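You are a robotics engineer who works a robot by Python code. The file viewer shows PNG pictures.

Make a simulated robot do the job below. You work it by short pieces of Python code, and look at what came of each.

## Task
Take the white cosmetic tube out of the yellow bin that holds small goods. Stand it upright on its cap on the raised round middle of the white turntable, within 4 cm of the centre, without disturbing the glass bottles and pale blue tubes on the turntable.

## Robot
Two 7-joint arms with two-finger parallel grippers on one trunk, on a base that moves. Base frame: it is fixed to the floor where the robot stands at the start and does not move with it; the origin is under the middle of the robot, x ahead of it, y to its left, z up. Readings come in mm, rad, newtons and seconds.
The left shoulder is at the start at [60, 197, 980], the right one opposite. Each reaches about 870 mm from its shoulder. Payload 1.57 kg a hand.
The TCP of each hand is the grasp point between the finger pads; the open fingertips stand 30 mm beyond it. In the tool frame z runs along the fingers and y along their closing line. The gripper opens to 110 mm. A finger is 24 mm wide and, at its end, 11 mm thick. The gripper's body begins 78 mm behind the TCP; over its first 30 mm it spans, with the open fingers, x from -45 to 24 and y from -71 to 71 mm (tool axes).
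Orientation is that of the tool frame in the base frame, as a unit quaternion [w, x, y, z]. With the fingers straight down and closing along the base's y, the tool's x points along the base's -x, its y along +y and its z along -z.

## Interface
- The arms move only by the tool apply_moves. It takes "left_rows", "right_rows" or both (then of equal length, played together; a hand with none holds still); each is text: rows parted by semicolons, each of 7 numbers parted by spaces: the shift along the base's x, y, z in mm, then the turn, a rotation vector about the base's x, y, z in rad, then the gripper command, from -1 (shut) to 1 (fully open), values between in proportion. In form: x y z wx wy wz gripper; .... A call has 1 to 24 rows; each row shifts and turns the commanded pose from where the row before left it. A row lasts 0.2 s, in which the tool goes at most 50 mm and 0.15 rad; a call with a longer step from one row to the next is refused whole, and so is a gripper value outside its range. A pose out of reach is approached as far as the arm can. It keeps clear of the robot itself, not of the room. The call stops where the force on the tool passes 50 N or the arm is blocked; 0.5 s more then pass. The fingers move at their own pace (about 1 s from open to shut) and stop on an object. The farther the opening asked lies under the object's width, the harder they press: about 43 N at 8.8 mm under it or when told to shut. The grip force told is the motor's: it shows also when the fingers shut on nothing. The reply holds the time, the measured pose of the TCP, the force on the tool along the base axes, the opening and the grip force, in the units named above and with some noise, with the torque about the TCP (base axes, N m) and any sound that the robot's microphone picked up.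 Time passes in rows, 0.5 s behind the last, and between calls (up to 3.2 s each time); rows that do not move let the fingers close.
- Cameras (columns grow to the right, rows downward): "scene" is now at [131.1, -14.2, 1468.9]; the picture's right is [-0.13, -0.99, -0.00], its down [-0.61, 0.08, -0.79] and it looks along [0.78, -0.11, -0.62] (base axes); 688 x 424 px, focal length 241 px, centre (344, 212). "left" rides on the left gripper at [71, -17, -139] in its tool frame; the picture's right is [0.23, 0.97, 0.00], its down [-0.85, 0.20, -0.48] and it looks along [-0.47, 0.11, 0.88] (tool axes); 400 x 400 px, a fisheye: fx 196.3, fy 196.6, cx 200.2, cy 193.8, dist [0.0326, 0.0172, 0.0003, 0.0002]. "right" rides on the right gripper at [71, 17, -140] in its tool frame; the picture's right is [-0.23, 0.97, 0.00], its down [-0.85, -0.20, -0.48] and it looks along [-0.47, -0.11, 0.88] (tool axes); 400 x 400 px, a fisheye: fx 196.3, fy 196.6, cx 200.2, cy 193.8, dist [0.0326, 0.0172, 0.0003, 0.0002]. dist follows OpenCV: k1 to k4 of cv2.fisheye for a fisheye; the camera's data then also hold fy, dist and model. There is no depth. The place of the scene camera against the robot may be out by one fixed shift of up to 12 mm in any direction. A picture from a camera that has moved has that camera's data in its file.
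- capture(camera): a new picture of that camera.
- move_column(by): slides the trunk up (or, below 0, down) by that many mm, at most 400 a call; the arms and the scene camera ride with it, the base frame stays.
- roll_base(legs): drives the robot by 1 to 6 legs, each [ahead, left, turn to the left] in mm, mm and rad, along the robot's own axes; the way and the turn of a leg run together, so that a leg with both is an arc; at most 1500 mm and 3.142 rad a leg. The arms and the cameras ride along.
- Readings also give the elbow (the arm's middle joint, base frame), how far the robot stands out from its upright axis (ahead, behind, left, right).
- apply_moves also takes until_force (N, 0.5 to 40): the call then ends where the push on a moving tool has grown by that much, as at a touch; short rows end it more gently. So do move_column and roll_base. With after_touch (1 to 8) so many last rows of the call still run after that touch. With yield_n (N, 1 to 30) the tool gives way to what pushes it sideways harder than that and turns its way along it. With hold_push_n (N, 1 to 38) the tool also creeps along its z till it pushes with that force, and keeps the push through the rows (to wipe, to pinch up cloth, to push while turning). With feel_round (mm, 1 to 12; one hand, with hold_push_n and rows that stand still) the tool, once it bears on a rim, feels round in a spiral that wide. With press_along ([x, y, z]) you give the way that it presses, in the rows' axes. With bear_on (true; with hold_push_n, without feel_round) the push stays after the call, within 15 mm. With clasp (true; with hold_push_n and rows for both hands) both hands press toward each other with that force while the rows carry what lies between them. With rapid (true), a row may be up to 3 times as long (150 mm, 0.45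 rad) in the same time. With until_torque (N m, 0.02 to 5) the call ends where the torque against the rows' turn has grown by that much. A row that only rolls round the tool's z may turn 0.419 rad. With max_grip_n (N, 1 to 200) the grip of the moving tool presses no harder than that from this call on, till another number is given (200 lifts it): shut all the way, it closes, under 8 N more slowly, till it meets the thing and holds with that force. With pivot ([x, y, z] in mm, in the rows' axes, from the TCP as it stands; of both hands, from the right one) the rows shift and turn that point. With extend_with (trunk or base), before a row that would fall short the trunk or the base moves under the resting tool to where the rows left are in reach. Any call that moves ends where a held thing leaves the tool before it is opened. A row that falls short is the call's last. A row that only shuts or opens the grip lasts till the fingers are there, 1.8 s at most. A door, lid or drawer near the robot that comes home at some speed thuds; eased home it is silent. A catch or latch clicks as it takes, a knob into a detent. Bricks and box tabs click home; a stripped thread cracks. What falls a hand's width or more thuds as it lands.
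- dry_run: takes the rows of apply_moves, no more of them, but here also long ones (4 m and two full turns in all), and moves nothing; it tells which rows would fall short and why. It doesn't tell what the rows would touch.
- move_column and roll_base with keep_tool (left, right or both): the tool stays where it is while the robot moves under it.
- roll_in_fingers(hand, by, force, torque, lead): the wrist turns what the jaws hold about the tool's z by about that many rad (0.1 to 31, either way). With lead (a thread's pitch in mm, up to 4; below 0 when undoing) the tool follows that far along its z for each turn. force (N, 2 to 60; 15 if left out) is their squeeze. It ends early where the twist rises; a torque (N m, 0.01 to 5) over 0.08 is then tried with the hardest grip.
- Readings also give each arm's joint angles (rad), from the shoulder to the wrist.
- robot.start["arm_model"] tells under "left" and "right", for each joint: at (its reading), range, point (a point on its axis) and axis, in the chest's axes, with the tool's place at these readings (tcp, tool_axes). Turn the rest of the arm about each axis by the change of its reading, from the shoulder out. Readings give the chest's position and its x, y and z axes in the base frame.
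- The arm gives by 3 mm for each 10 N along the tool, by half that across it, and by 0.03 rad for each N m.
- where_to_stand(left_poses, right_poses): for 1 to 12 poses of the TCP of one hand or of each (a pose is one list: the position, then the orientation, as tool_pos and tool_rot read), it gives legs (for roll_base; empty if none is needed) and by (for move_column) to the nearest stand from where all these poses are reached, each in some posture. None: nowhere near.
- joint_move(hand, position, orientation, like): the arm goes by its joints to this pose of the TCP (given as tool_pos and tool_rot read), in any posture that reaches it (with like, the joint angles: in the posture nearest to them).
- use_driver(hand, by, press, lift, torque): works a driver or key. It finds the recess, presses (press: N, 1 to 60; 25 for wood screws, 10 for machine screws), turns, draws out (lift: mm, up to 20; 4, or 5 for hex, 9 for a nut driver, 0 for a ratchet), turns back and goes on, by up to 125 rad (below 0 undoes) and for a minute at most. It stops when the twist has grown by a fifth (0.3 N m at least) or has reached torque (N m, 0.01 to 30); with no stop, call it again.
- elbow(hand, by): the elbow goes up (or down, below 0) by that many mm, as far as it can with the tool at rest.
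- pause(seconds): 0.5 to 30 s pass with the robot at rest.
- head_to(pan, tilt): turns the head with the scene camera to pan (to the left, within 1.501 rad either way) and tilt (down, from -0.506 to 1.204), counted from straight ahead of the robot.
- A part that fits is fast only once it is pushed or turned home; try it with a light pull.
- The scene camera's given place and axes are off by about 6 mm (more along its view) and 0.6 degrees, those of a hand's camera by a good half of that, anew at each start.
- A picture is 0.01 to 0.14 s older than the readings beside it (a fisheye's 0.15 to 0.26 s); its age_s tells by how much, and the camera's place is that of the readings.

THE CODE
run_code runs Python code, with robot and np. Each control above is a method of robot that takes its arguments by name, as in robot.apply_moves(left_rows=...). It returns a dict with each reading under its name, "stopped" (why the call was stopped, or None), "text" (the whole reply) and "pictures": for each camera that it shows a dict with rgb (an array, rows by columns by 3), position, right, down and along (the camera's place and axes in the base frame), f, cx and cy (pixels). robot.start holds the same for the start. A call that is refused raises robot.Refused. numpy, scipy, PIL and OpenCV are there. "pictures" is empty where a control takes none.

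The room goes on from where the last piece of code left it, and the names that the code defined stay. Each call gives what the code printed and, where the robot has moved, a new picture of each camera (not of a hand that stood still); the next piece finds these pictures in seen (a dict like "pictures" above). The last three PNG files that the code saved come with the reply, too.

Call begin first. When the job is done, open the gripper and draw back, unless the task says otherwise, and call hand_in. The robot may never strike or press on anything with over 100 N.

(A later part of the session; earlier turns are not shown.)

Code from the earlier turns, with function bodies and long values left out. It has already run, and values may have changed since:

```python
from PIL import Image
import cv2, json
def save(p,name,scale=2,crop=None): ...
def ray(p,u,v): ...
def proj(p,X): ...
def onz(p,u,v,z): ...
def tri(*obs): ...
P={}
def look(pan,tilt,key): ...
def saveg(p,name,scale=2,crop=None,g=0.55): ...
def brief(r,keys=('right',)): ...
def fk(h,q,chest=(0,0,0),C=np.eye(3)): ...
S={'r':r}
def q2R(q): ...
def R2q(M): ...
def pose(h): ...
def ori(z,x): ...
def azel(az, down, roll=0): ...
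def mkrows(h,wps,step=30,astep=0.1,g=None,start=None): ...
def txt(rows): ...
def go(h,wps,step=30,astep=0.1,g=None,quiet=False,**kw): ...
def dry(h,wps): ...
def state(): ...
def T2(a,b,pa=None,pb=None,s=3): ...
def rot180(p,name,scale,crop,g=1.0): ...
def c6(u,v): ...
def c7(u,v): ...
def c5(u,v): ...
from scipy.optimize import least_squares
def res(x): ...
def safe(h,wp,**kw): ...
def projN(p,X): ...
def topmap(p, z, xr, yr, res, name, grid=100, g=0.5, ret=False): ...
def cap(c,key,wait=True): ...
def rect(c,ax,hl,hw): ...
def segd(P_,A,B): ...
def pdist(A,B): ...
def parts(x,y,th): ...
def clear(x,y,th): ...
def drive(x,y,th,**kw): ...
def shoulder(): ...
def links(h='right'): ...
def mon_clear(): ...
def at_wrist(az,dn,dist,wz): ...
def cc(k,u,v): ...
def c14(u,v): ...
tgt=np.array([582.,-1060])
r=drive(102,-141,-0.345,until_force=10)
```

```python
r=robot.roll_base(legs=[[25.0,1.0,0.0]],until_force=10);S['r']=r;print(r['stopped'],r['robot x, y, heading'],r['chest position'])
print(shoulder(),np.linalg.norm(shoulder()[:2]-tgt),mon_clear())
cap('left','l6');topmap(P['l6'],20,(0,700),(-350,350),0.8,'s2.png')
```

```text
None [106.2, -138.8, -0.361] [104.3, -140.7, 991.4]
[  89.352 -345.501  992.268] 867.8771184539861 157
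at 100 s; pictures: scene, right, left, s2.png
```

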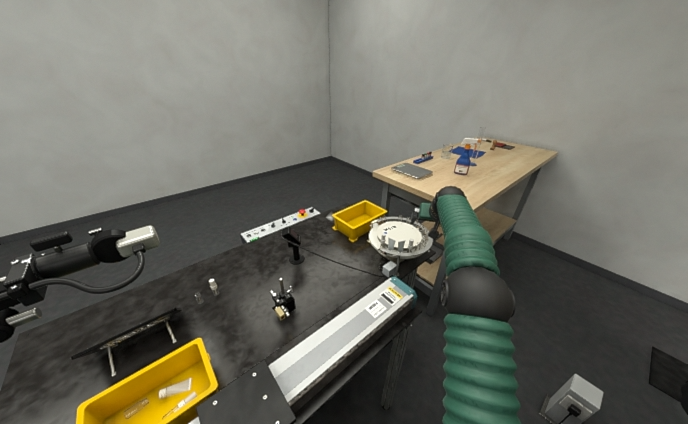

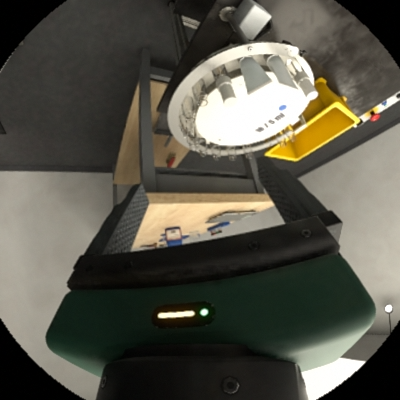

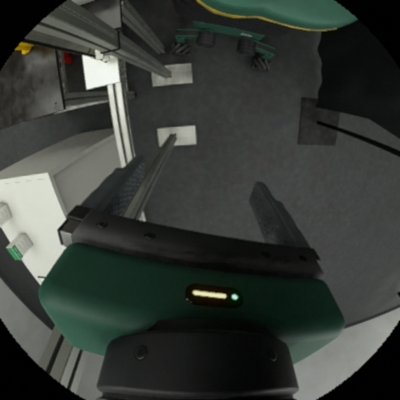

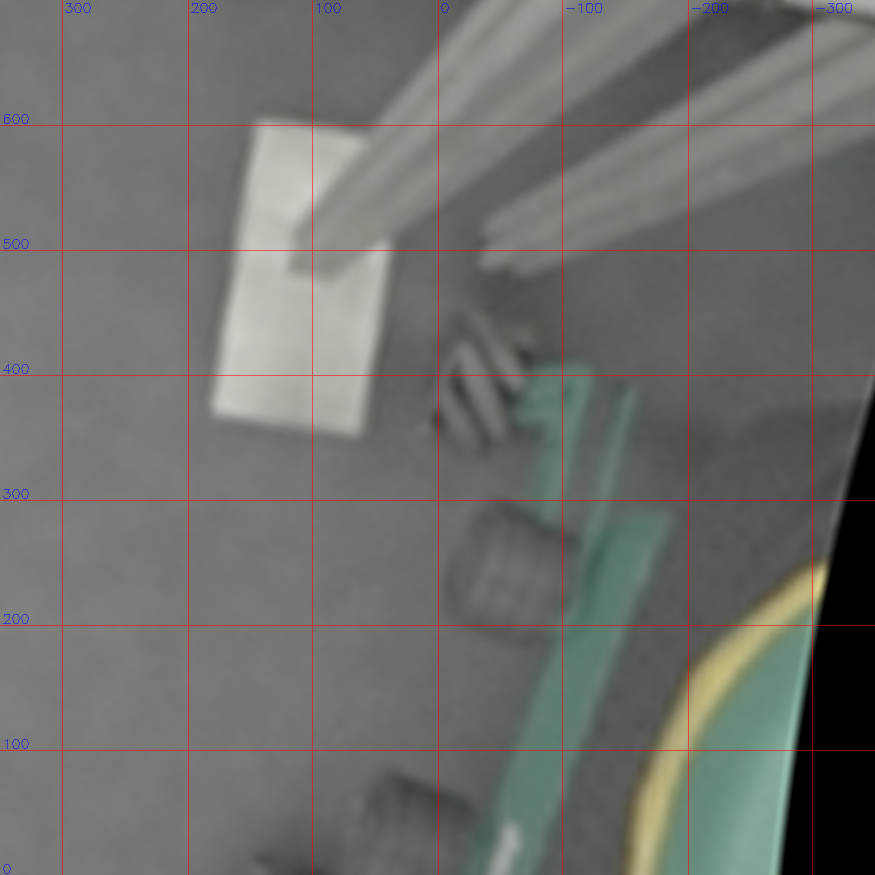

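```python
REF={}
for k,(az,dn,dist,wz) in {'a1':(-1.12,0.8,590,1160),'a2':(-0.97,0.9,590,1170),'a3':(-0.80,0.8,590,1160)}.items():
    w=at_wrist(az,dn,dist,wz);REF[k]=w
    r=safe('right',[w],quiet=True)
    if r: cap('right',k)
ims=[topmap(P[k],853.5,(400,750),(-1230,-880),0.6,None,grid=50,g=1.6,ret=True) for k in('a1','a2','a3')]
Image.fromarray(np.hstack(ims)).save('s.png')
r=safe('right',[at_wrist(-0.6,0.9,500,1170)]);print(mon_clear())
r=robot.move_column(by=-150,keep_tool='right');S['r']=r;brief(r,('left','right'));print(mon_clear())
r=robot.head_to(pan=0.3,tilt=0.8)
```

```text
stopped None clock 107.2
right [625.9, -712.1, 981.2] [0.321, 0.28, 0.899, -0.1] F [-0.6, 0.1, 1.1] T [-0.02, 0.02, 0.0] open 110.0 0.0 
  q [0.234, 0.546, -0.002, 1.358, 0.002, 0.553, 0.003] elb [248.3, -454.7, 1240.0]
base [106.1, -138.7, -0.361] chest [103.8, -139.9, 990.6] out [735.0, 326.0, 579.0, 419.0]
126
stopped None clock 110.1
left [357.9, 331.4, 941.0] [-0.002, -0.536, 0.844, 0.001] F [0.3, -0.4, 0.0] T [0.03, 0.0, 0.0] open 110.1 0.1 
  q [0.552, -0.059, -0.941, 1.618, -0.049, 1.56, 0.005] elb [226.4, 50.8, 1152.7]
right [626.3, -711.7, 982.0] [0.317, 0.28, 0.901, -0.098] F [-0.2, 0.2, -0.4] T [0.0, 0.01, -0.01] open 110.0 0.0 
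  q [0.239, 0.571, 0.009, 0.831, -0.007, 1.059, 0.007] elb [250.1, -456.5, 1083.7]
base [106.2, -138.7, -0.361] chest [103.4, -139.8, 841.4] out [735.0, 326.0, 578.0, 418.0]
224
at 112 s; pictures: scene, right, left, s.png
```

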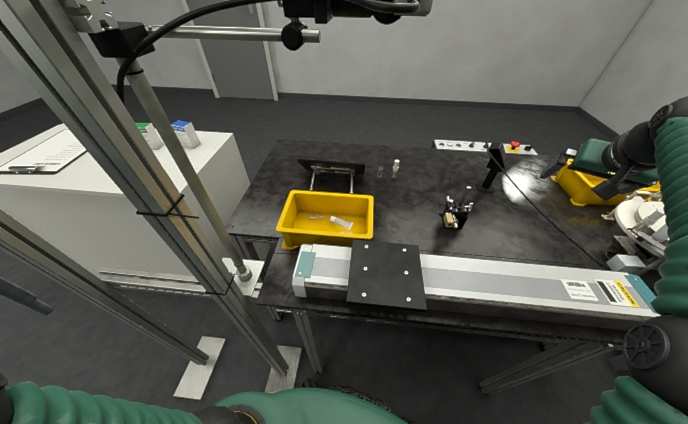

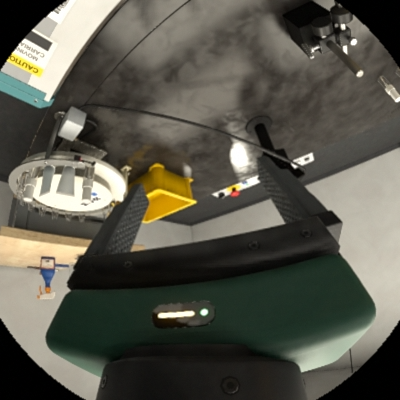

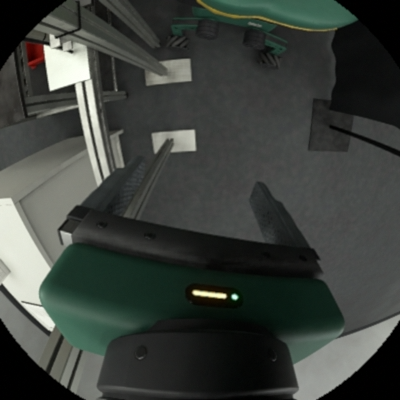

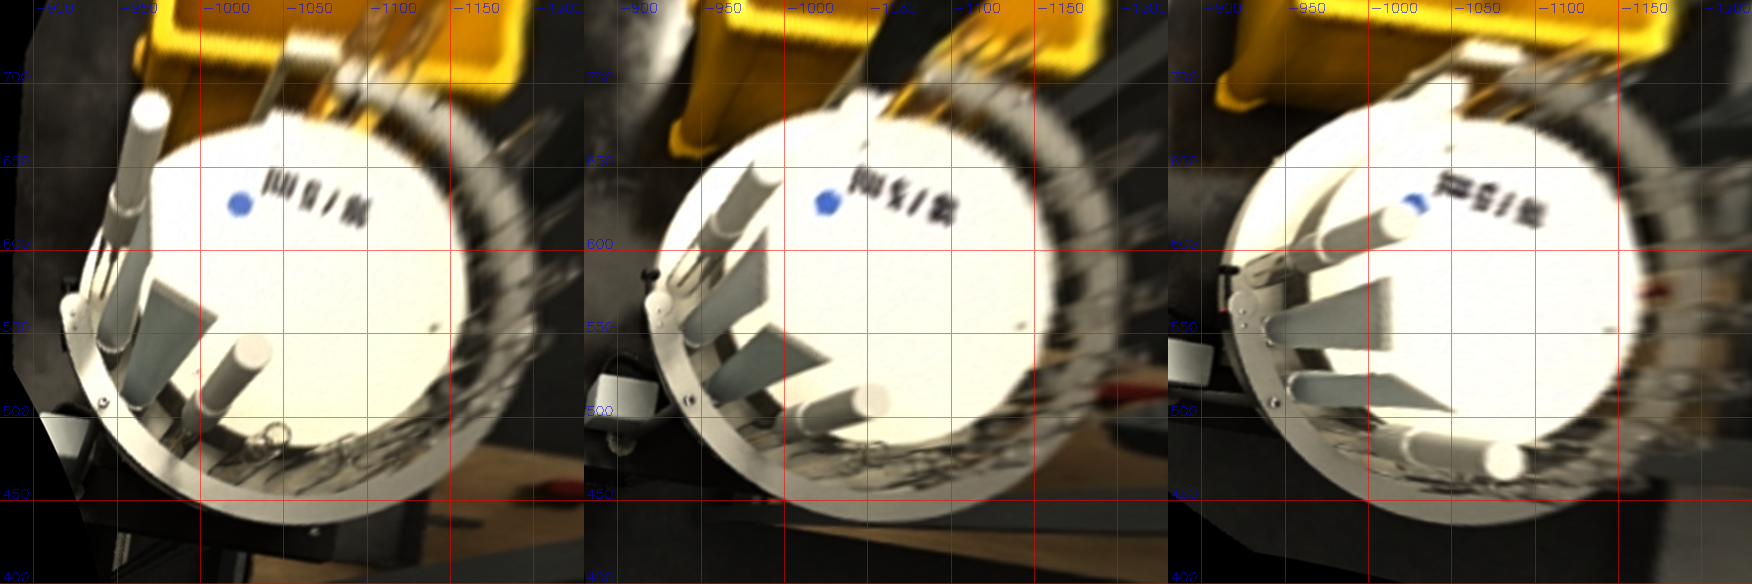

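```python
r=safe('right',[((680,-480,960),azel(-0.2,0.9)),((740,-190,885),azel(0.1,1.05))])
cap('right','b1');rot180(P['b1'],'s.png',3,(0,0,400,400),1.2)
r=safe('right',[((735,-165,880),azel(1.22,1.45))])
cap('right','b2');rot180(P['b2'],'s2.png',3,(0,0,400,400),1.2)
r=safe('right',[((725,-190,875),azel(1.22,1.0))])
cap('right','b3');rot180(P['b3'],'s3.png',3,(0,0,400,400),1.2)
```

```text
stopped None clock 117.1
right [740.6, -191.1, 883.3] [0.257, -0.05, 0.965, 0.013] F [0.4, 0.5, 0.0] T [0.02, 0.02, 0.01] open 110.0 0.0 
  q [-0.475, 0.785, 0.382, 0.742, -0.41, 1.143, 0.288] elb [328.0, -305.6, 1038.4]
base [106.1, -138.7, -0.359] chest [103.8, -138.1, 840.4] out [666.0, 325.0, 579.0, 289.0]
NOT MOVED: right hand would fall short: row 1 (row 1: the arm is stretched; short by 20.0 mm and 0.873 rad; no clear posture reaches the last pose from here; it does with the base 71.0 mm ahead and 71.0 to the left and the trunk moved by 150.0; with extend_with the robot looks for a place from which the rows are in reach)
NOT MOVED: right hand would fall short: row 1 (row 1: the arm is stretched; short by 1.0 mm and 0.14 rad; the last pose is in reach with the trunk moved by 50.0 mm; with extend_with the robot looks for a place from which the rows are in reach)
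at 119 s; pictures: scene, right, s.png, s2.png, s3.png
```

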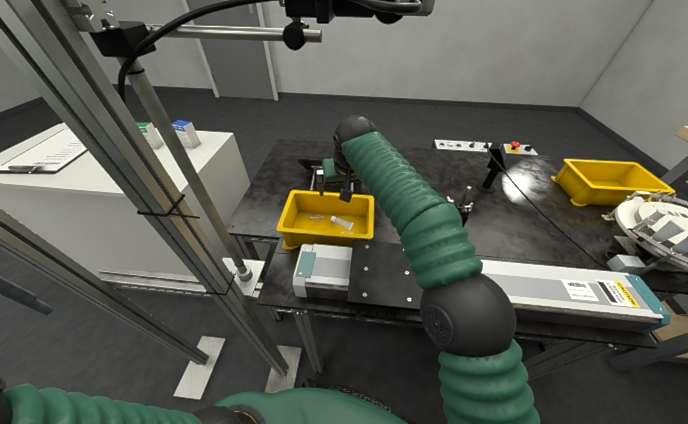

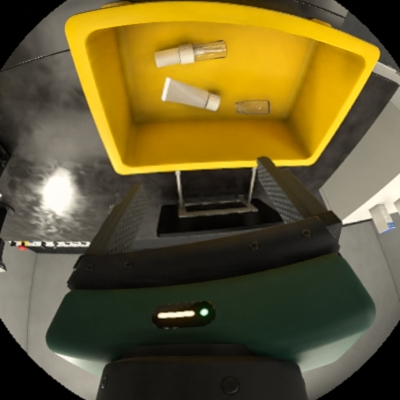

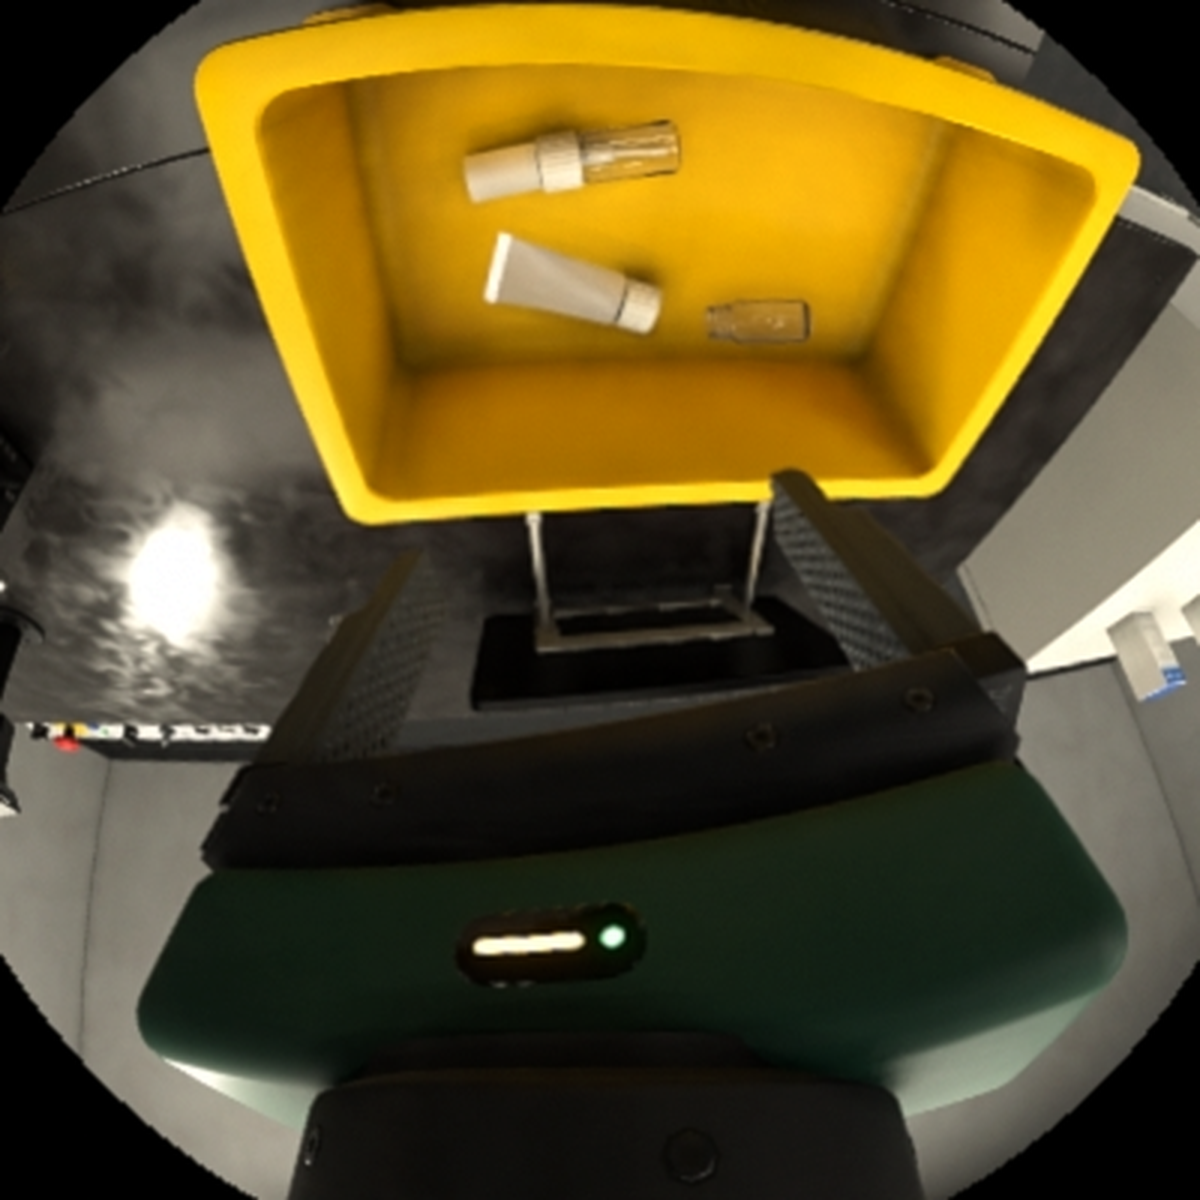

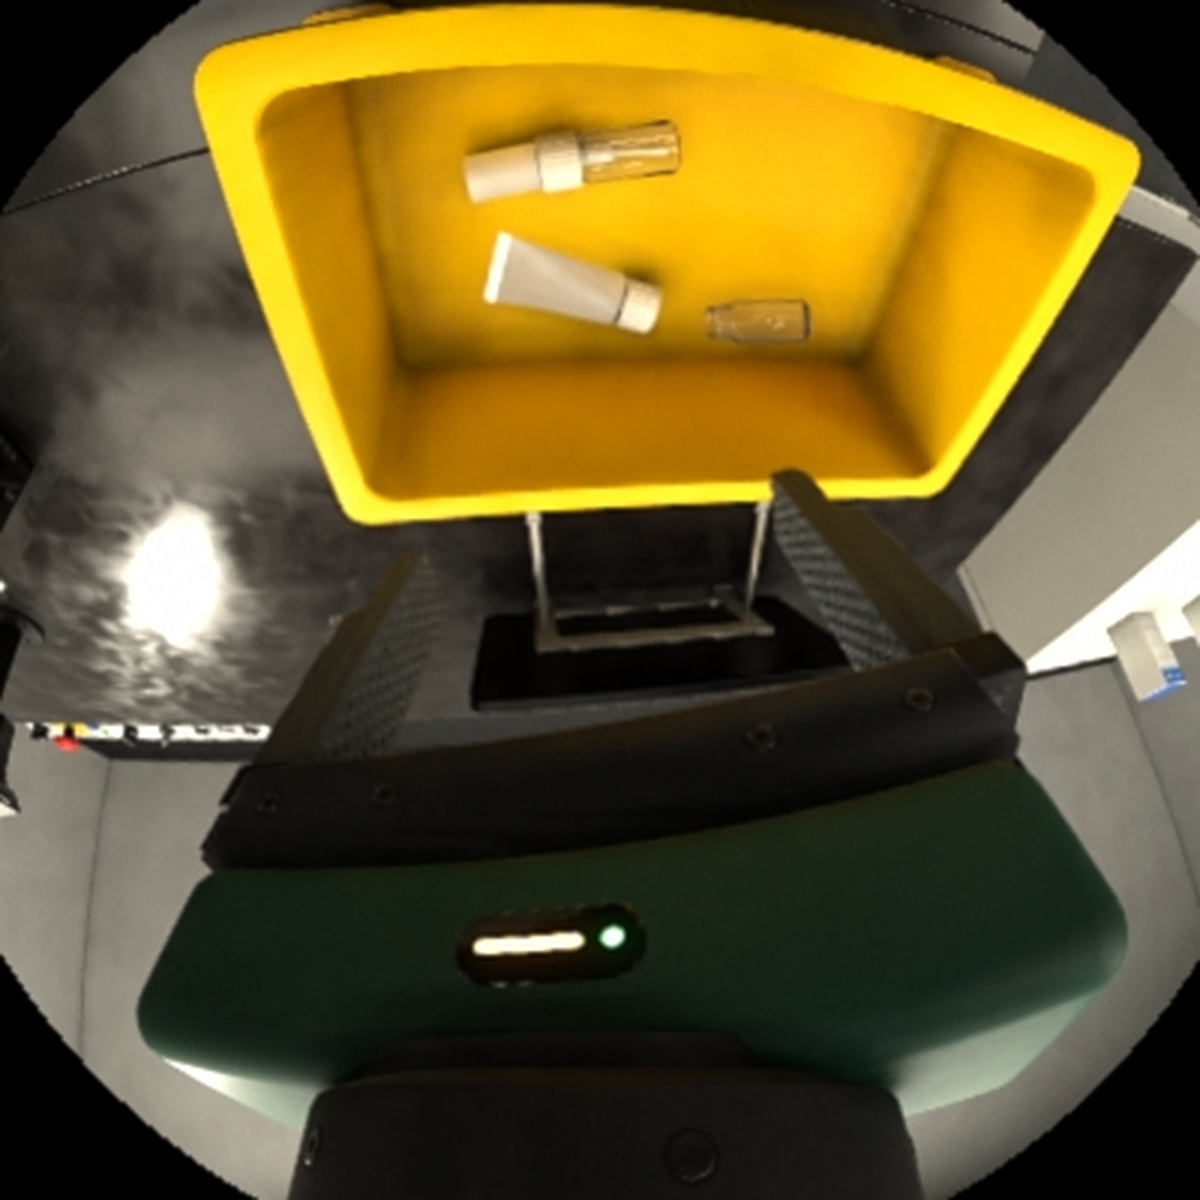

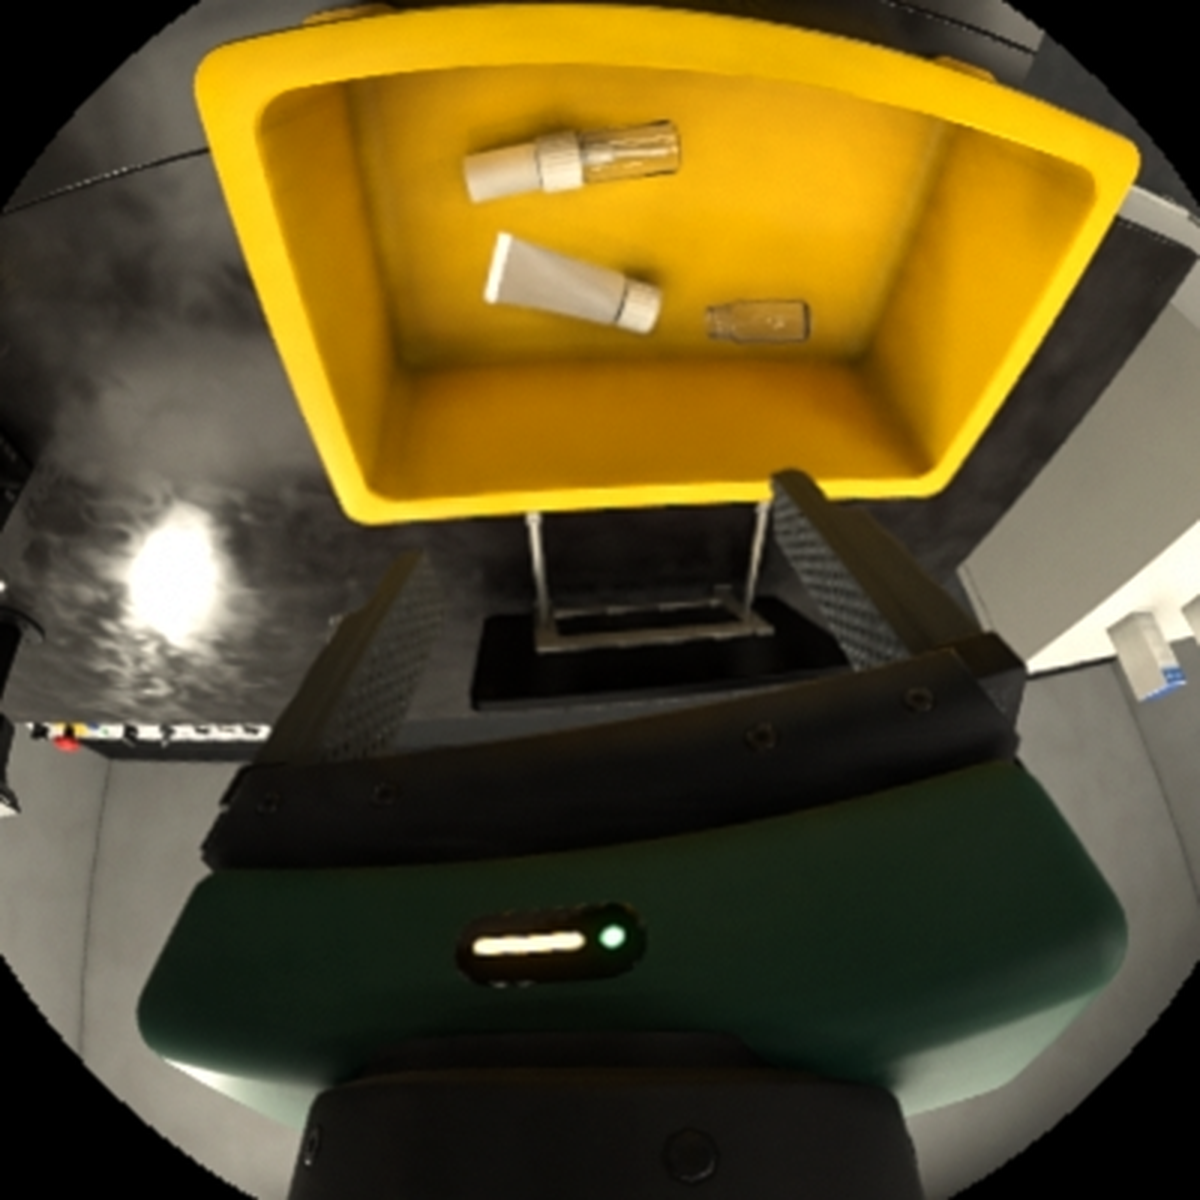

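```python
r=robot.move_column(by=90,keep_tool='right');S['r']=r;brief(r);print(mon_clear())
r=safe('right',[((720,-200,875),azel(0.7,1.05)),((715,-200,870),azel(1.22,1.0))])
if r: cap('right','b2');rot180(P['b2'],'s2.png',3,(0,0,400,400),1.2)
r=safe('right',[((700,-135,872),azel(1.22,1.3))])
if r: cap('right','b3');rot180(P['b3'],'s3.png',3,(0,0,400,400),1.2)
```

```text
stopped None clock 120.5
right [740.9, -191.3, 882.8] [0.257, -0.05, 0.965, 0.013] F [0.0, 0.1, 0.3] T [0.0, -0.02, 0.01] open 110.0 0.1 
  q [-0.417, 0.78, 0.401, 1.049, -0.482, 0.867, 0.394] elb [328.4, -321.5, 1124.7]
base [106.1, -138.7, -0.361] chest [104.6, -138.6, 928.3] out [666.0, 325.0, 579.0, 289.0]
214
stopped None clock 123.4
right [713.0, -199.8, 870.5] [0.232, -0.548, 0.787, 0.165] F [-0.3, 0.2, 0.1] T [0.03, 0.02, -0.02] open 110.0 0.1 
  q [-0.063, 1.052, 0.934, 0.822, -0.297, 1.183, -0.991] elb [363.6, -402.4, 1063.8]
base [106.2, -138.7, -0.361] chest [104.7, -138.9, 928.4] out [664.0, 325.0, 579.0, 289.0]
NOT MOVED: right hand would fall short: row 1 (row 1: the arm is stretched; short by 11.0 mm and 0.052 rad; the last pose is in reach with the trunk moved by 50.0 mm; with extend_with the robot looks for a place from which the rows are in reach)
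at 124 s; pictures: scene, right, left, s2.png
```

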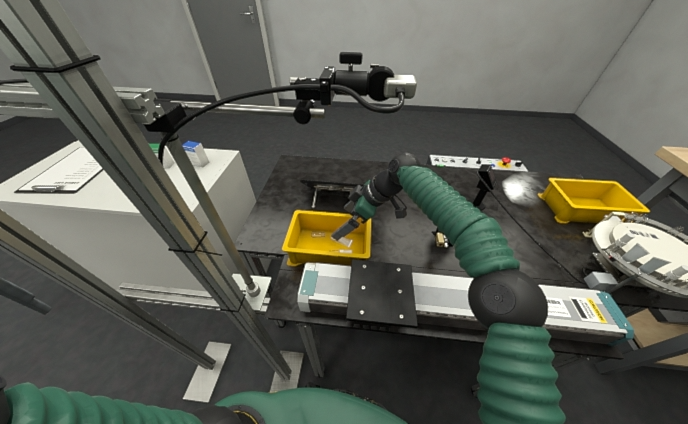

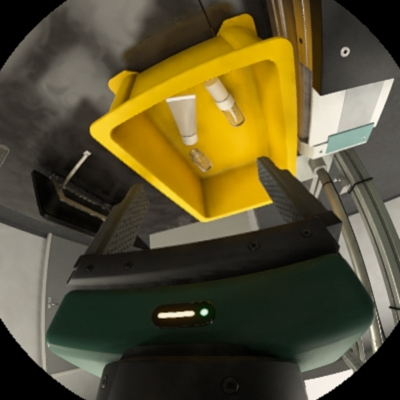

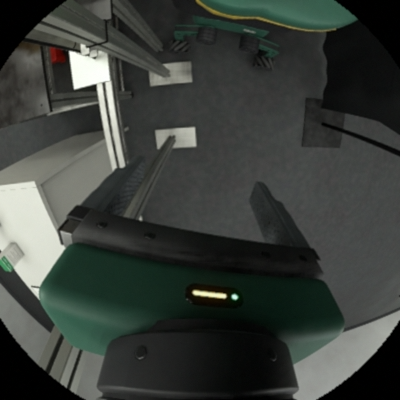

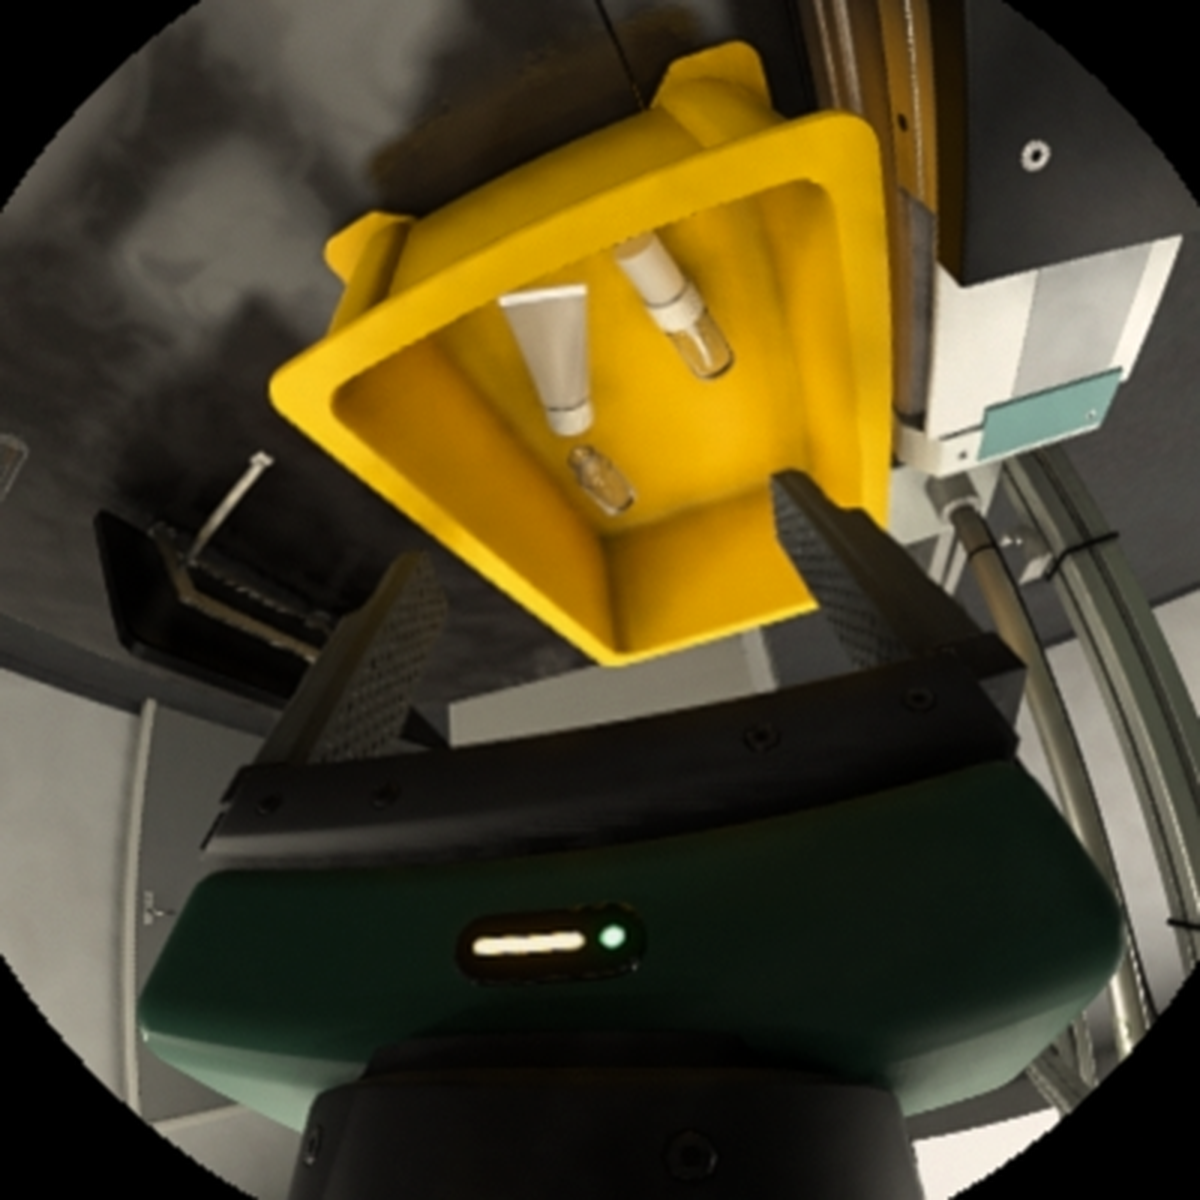

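```python
r=safe('right',[((700,-160,875),azel(0.6,1.1)),((735,-130,880),azel(-0.3,1.05))])
if r: cap('right','b3')
def zoom(p,X,half,scale,name=None,g=1.2):
    u,v=proj(p,X);u0,v0=int(u-half),int(v-half)
    a=(255*(np.asarray(p['rgb'])/255.)**g).astype(np.uint8)
    im=Image.fromarray(a).crop((u0,v0,u0+2*half,v0+2*half)).resize((2*half*scale,)*2,Image.BICUBIC)
    if name:im.save(name)
    return im,(u0,v0)
Z={}
for k in('b1','b2','b3'):
    Z[k]=zoom(P[k],(728,-188,758),40,12,k+'.png')[1]
print(Z)
```

```text
stopped None clock 128.9
right [736.7, -128.1, 879.3] [0.253, 0.144, 0.956, -0.037] F [0.0, -0.3, 0.3] T [-0.01, -0.02, -0.04] open 110.0 0.1 
  q [-0.459, 1.223, 1.396, 0.674, -1.669, 1.475, 1.051] elb [379.2, -283.6, 1030.4]
base [106.1, -138.7, -0.361] chest [104.2, -138.8, 929.2] out [618.0, 325.0, 579.0, 289.0]
{'b1': (150, 56), 'b2': (143, 79), 'b3': (107, 83)}
at 129 s; pictures: scene, right, b1.png, b2.png, b3.png
```

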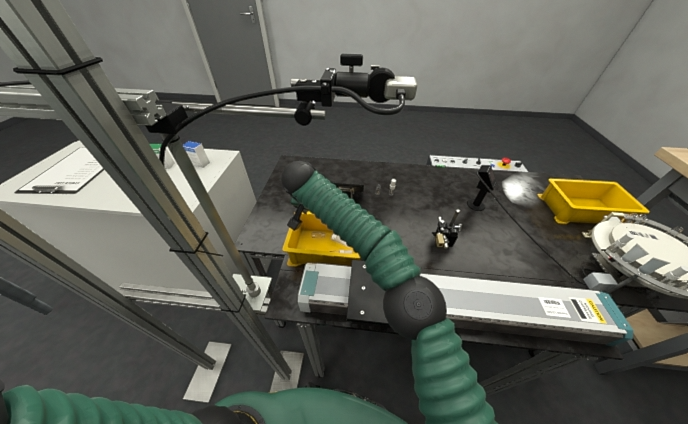

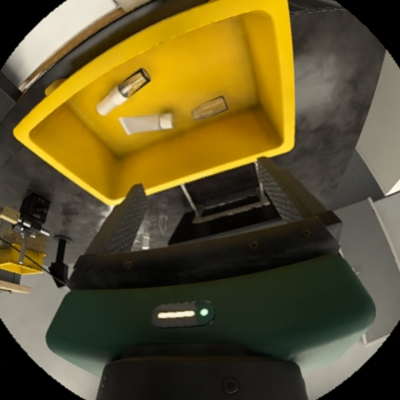

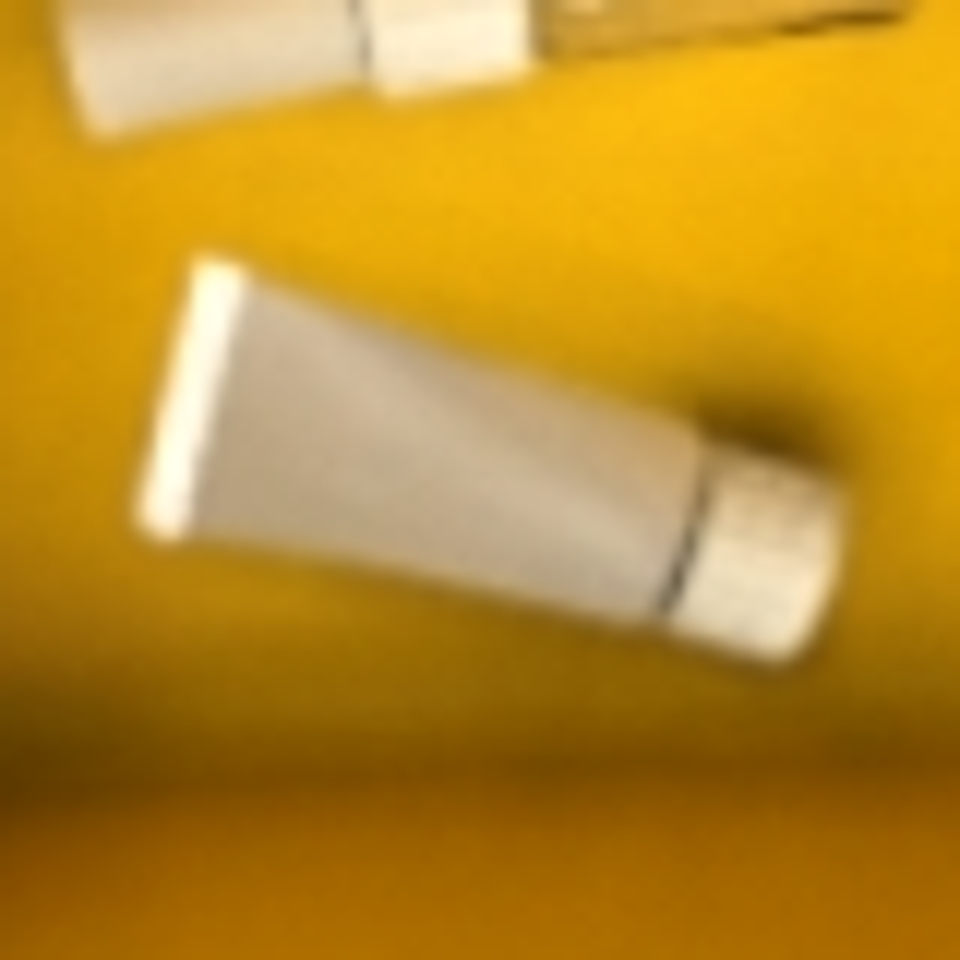

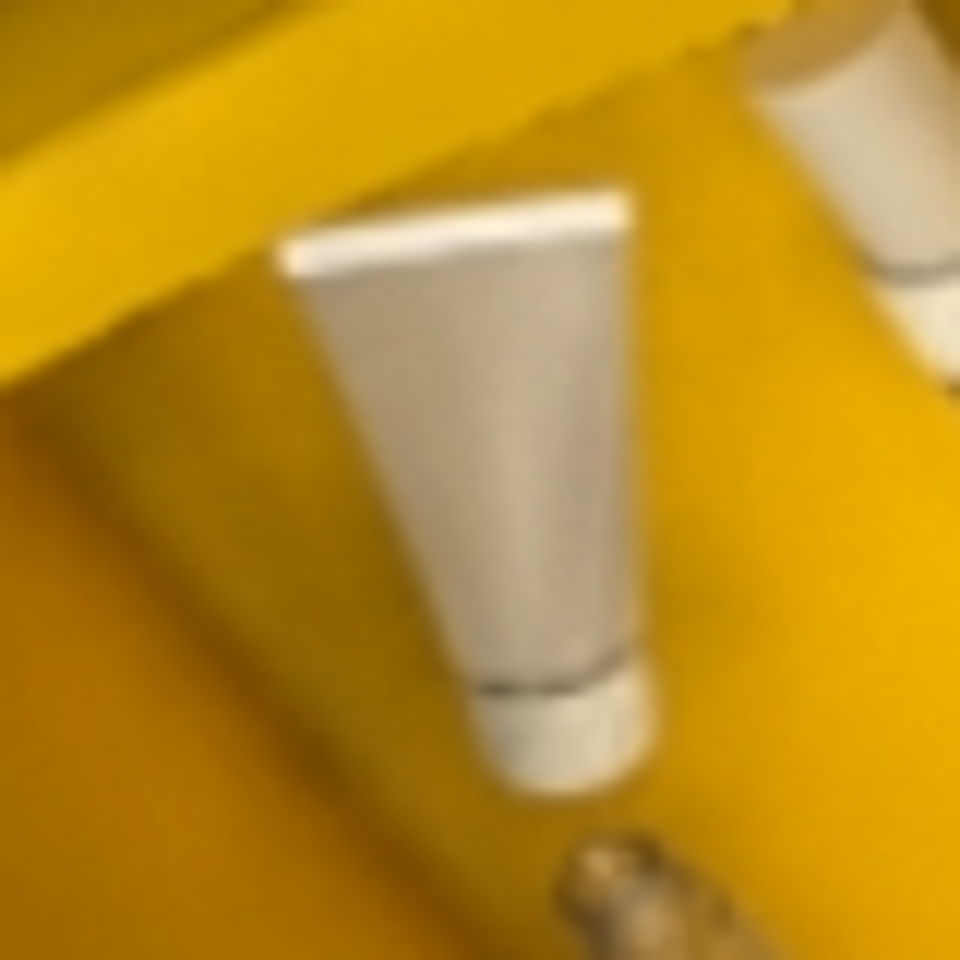

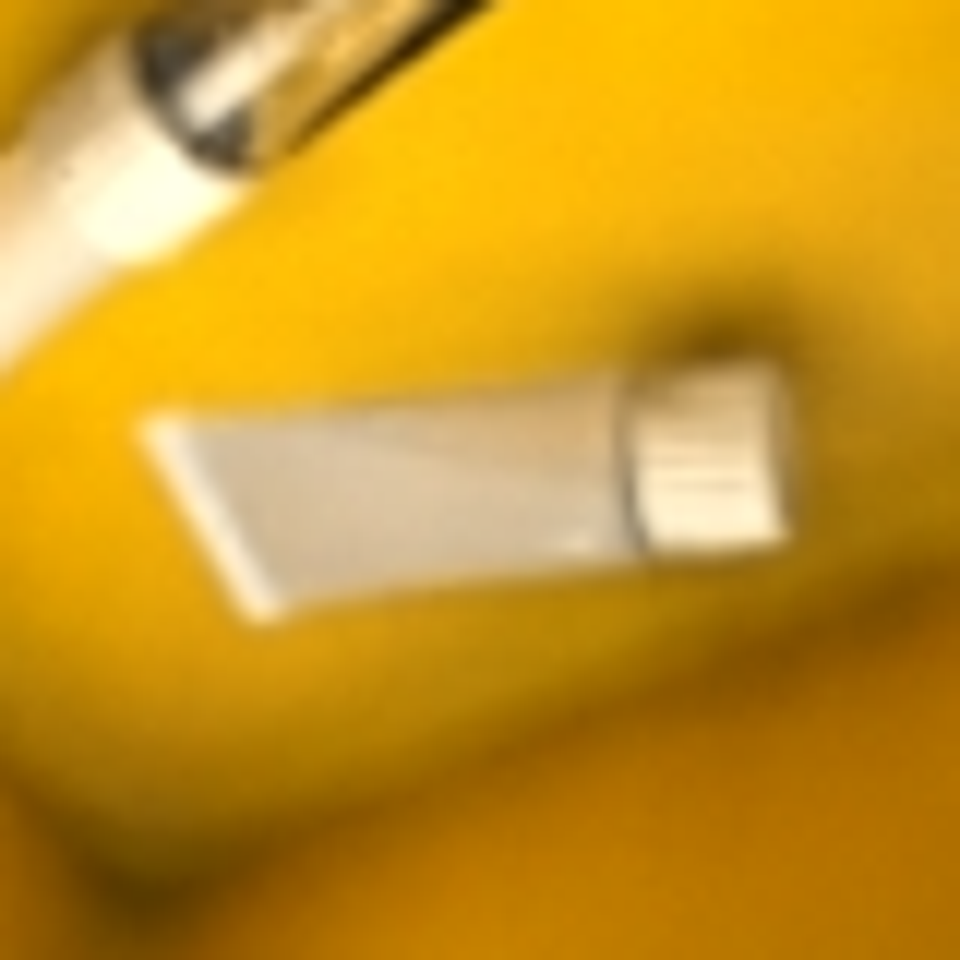

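```python
def zc(k,u,v,s=12):return (P[k],Z[k][0]+u/s-.5,Z[k][1]+v/s-.5)
print('crimp near',tri(zc('b1',197,255),zc('b2',632,192),zc('b3',138,424)))
print('crimp far',tri(zc('b1',135,530),zc('b2',276,243),zc('b3',250,622)))
def tube_pts(c,a,w,L,rc,hw,lc=14.5):
    # c cap end centre, a axis cap->crimp, w crimp direction
    n=np.cross(a,w);ph=np.linspace(0,2*np.pi,40,endpoint=False);rings=[]
    for s in (0,lc): rings.append(c+a*s+rc*(np.outer(np.cos(ph),w)+np.outer(np.sin(ph),n)))
    for f_ in np.linspace(0,1,6):
        s=lc+1+(L-4-lc-1)*f_;aa=rc+(hw-rc)*f_;bb=rc+(0.7-rc)*f_
        rings.append(c+a*s+np.outer(aa*np.cos(ph),w)+np.outer(bb*np.sin(ph),n))
    rings.append(c+a*L+np.outer(hw*np.cos(ph),w)+np.outer(0.7*np.sin(ph),n))
    return rings
def sil(p,rings,org,half,s):
    m=np.zeros((2*half*s,)*2,np.uint8)
    for A,B in zip(rings[:-1],rings[1:]):
        u,v=projN(p,np.vstack([A,B]));pts=np.c_[(u-org[0]+.5)*s-.5,(v-org[1]+.5)*s-.5]
        cv2.fillConvexPoly(m,(cv2.convexHull(pts.astype(np.float32))*16).astype(np.int32),255,cv2.LINE_8,4)
    return m
def contour(k,seed,s=12,half=40):
    im=np.asarray(zoom(P[k],(728,-188,758),half,s,g=1.0)[0]).astype(float)
    ratio=im[...,2]/(im[...,0]+1);m=(ratio>0.36).astype(np.uint8)
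    n,lab=cv2.connectedComponents(m);m=(lab==lab[seed[1],seed[0]]).astype(np.uint8)
    c=max(cv2.findContours(m,cv2.RETR_EXTERNAL,cv2.CHAIN_APPROX_NONE)[0],key=len)[::12,0];return c
CT={k:contour(k,(450,480)) for k in('b1','b2','b3')}
def unpack(x):
    a=np.array([np.cos(x[3])*np.cos(x[4]),np.sin(x[3])*np.cos(x[4]),np.sin(x[4])]);w0=np.cross([0,0,1],a);w0/=np.linalg.norm(w0)
    w=w0*np.cos(x[5])+np.cross(a,w0)*np.sin(x[5]);return x[:3],a,w,x[6],x[7],x[8]
def sdist(p,rings,org,s,pts):
    out=np.full(len(pts),1e9)
    u,v=projN(p,np.vstack(rings));hull=cv2.convexHull(np.c_[(u-org[0]+.5)*s-.5,(v-org[1]+.5)*s-.5].astype(np.float32))
    return np.array([cv2.pointPolygonTest(hull,(float(a),float(b)),True) for a,b in pts])/s
def resid(x):
    rings=tube_pts(*unpack(x));return np.concatenate([sdist(P[k],rings,Z[k],12,CT[k]) for k in CT])
x0=np.array([740,-155,762,1.22-np.pi,0,0,70,10,15.])
f=least_squares(resid,x0,diff_step=None,x_scale=[1,1,1,.02,.02,.05,1,1,1],loss='soft_l1',f_scale=0.5,jac=lambda x:np.stack([(resid(x+e)-resid(x-e))/(2*e.max()) for e in np.diag([.2,.2,.2,.004,.004,.01,.2,.1,.1])],1))
print(f.x,np.std(f.fun));TB=unpack(f.x);print(TB, 'crimp',TB[0]+TB[1]*TB[3])
ims=[]
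for k in CT:
    im=np.array(zoom(P[k],(728,-188,758),40,12)[0]);m=sil(P[k],tube_pts(*TB),Z[k],40,12)
    cv2.drawContours(im,cv2.findContours(m,cv2.RETR_EXTERNAL,cv2.CHAIN_APPROX_NONE)[0],-1,(0,0,255),3)
    for a in CT[k]:cv2.circle(im,tuple(int(t) for t in a),4,(255,0,0),-1)
    ims.append(cv2.resize(im,(560,560)))
Image.fromarray(np.hstack(ims)).save('s.png')
def c3(k,u,v):return (P[k],u/3-.5,v/3-.5)
print('rim in nr',tri(c3('b1',262,112),c3('b2',822,182)),'rim in fr',tri(c3('b1',374,497),c3('b2',332,404)),'rim in fl',tri(c3('b1',932,472),c3('b2',620,651)))
print('rim out nr',tri(c3('b1',198,62),c3('b2',868,118)),'rim out fr',tri(c3('b1',350,522),c3('b2',268,390)))
print('floor fl',tri(c3('b1',862,366),c3('b2',607,538)),'spray',tri(c3('b1',560,162),c3('b2',678,310)),'vial',tri(c3('b1',708,322),c3('b2',582,456)))
```

```text
crimp near (array([ 696.7, -211. ,  759.6]), [0.5, 0.7, 0.4])
crimp far (array([ 727.2, -224. ,  754.5]), [0.3, 1.2, 0.9])
[ 740.202 -157.646  761.443   -2.009   -0.078   -0.124   67.12     9.761
   16.224] 0.49011076573240037
(array([ 740.202, -157.646,  761.443]), array([-0.423, -0.903, -0.078]), array([ 0.903, -0.413, -0.123]), np.float64(67.11962204442243), np.float64(9.7605750963877), np.float64(16.22411646544764)) crimp [ 711.798 -218.235  756.228]
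rim in nr (array([ 622.6, -248. ,  830.4]), [0.5, 0.5]) rim in fr (array([ 749.7, -268. ,  832.5]), [1.1, 1.1]) rim in fl (array([789.8, -45.2, 824.3]), [0.2, 0.2])
rim out nr (array([ 607.5, -257.6,  829.4]), [0.1, 0.1]) rim out fr (array([ 760. , -282.7,  831.6]), [0.2, 0.2])
floor fl (array([783.9, -52.9, 755.3]), [1.4, 1.4]) spray (array([ 672.7, -186. ,  766.5]), [1.0, 1.0]) vial (array([ 748.8, -134.4,  762.5]), [0.7, 0.7])
at 129 s; pictures: s.png
```

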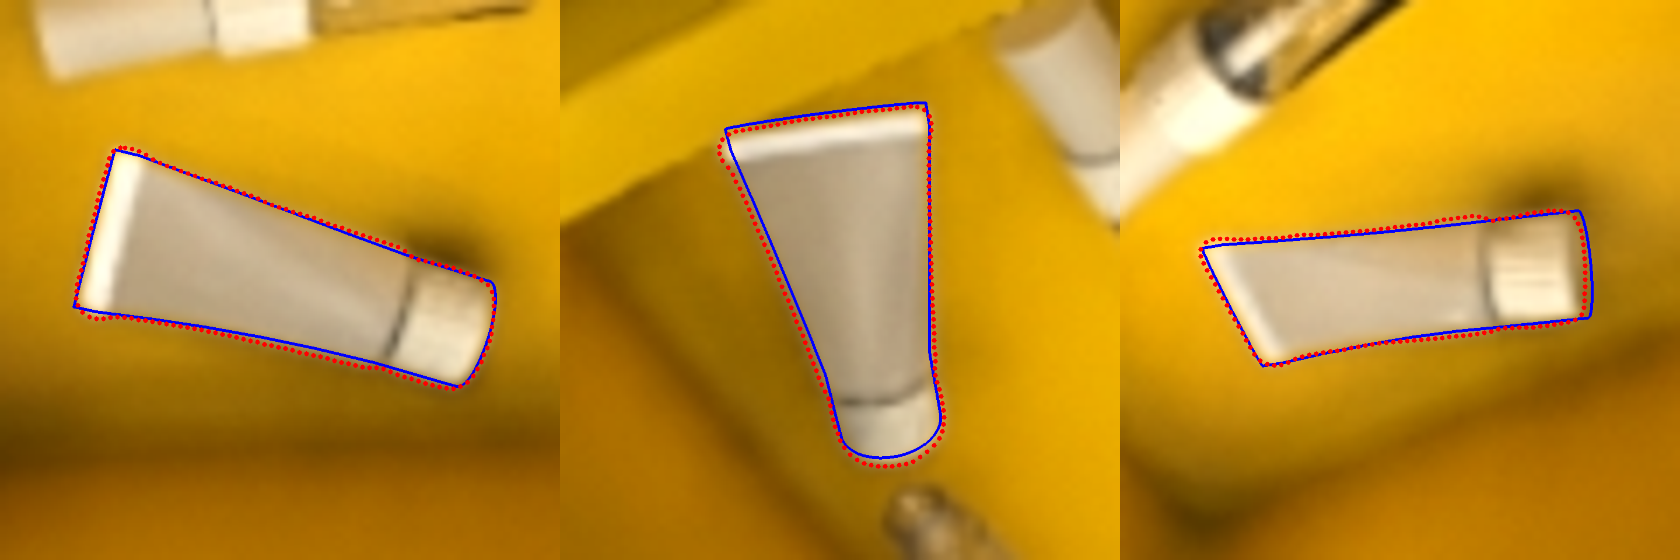

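```python
p_,M_=pose('right');pb=P['b3']
CAMT={'position':M_.T@(pb['position']-p_),'right':M_.T@pb['right'],'down':M_.T@pb['down'],'along':M_.T@pb['along']}
CAMT.update({k:pb[k] for k in('f','fy','cx','cy','dist','model')});print(CAMT['position'])
def onplane(u,v,ax,val):
    o,d=ray(CAMT,u/3-.5,v/3-.5);return (o+d*(val-o[ax])/d[ax]).round(1)
for n,(u,v) in dict(tip_in=(773,474),tip_out=(803,472),step0=(840,507),step1=(865,511),mid=(935,578),root=(975,632),root_in=(925,655),blk=(995,633),blk2=(1025,665),Ltip_out=(402,557),Ltip_in=(422,552),Lstep=(343,622),Lroot=(252,765),Lroot_in=(307,762)).items():
    print(n,onplane(u,v,0,12))
print('pad',onplane(773,474,1,55),onplane(778,540,1,55),onplane(422,552,1,-55),onplane(447,607,1,-55))
for n,(u,v) in dict(body1=(950,650),body2=(600,725),body3=(245,768),body_b=(600,840)).items():print(n,onplane(u,v,2,-78),onplane(u,v,0,24))
ims=[topmap(P[k],829,(580,830),(-320,-70),0.45,None,grid=50,g=1.0,ret=True) for k in('b1','b2','b3')]
Image.fromarray(np.hstack(ims)).save('s.png')
robot.head_to(pan=0.3,tilt=0.6)
```

```text
[  70.901   13.314 -141.122]
tip_in [12.  48.7 13.5]
tip_out [12.  56.7 10.6]
step0 [ 12.   57.4 -16.4]
step1 [ 12.   62.  -21.1]
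mid [ 12.   62.6 -54.3]
root [ 12.   61.  -71.9]
root_in [ 12.   50.5 -74.3]
blk [ 12.   64.  -73.4]
blk2 [ 12.   64.1 -82.3]
Ltip_out [ 12.  -62.1  12. ]
Ltip_in [ 12.  -55.4  12.1]
Lstep [ 12.  -68.  -22.5]
Lroot [ 12.  -68.1 -73.3]
Lroot_in [ 12.  -54.3 -73.9]
pad [ 1.5 55.  41. ] [-24.7  55.   44.7] [ 12.3 -55.   11.3] [ -8.2 -55.   13.4]
body1 [ 15.   52.7 -78. ] [ 24.   46.4 -88.2]
body2 [ 15.   -0.1 -78. ] [ 24.    2.1 -88.1]
body3 [ 15.5 -64.5 -78. ] [ 24.  -52.6 -87.6]
body_b [-11.6  -6.3 -78. ] [  24.     2.1 -105.2]
at 131 s; pictures: scene, s.png
```

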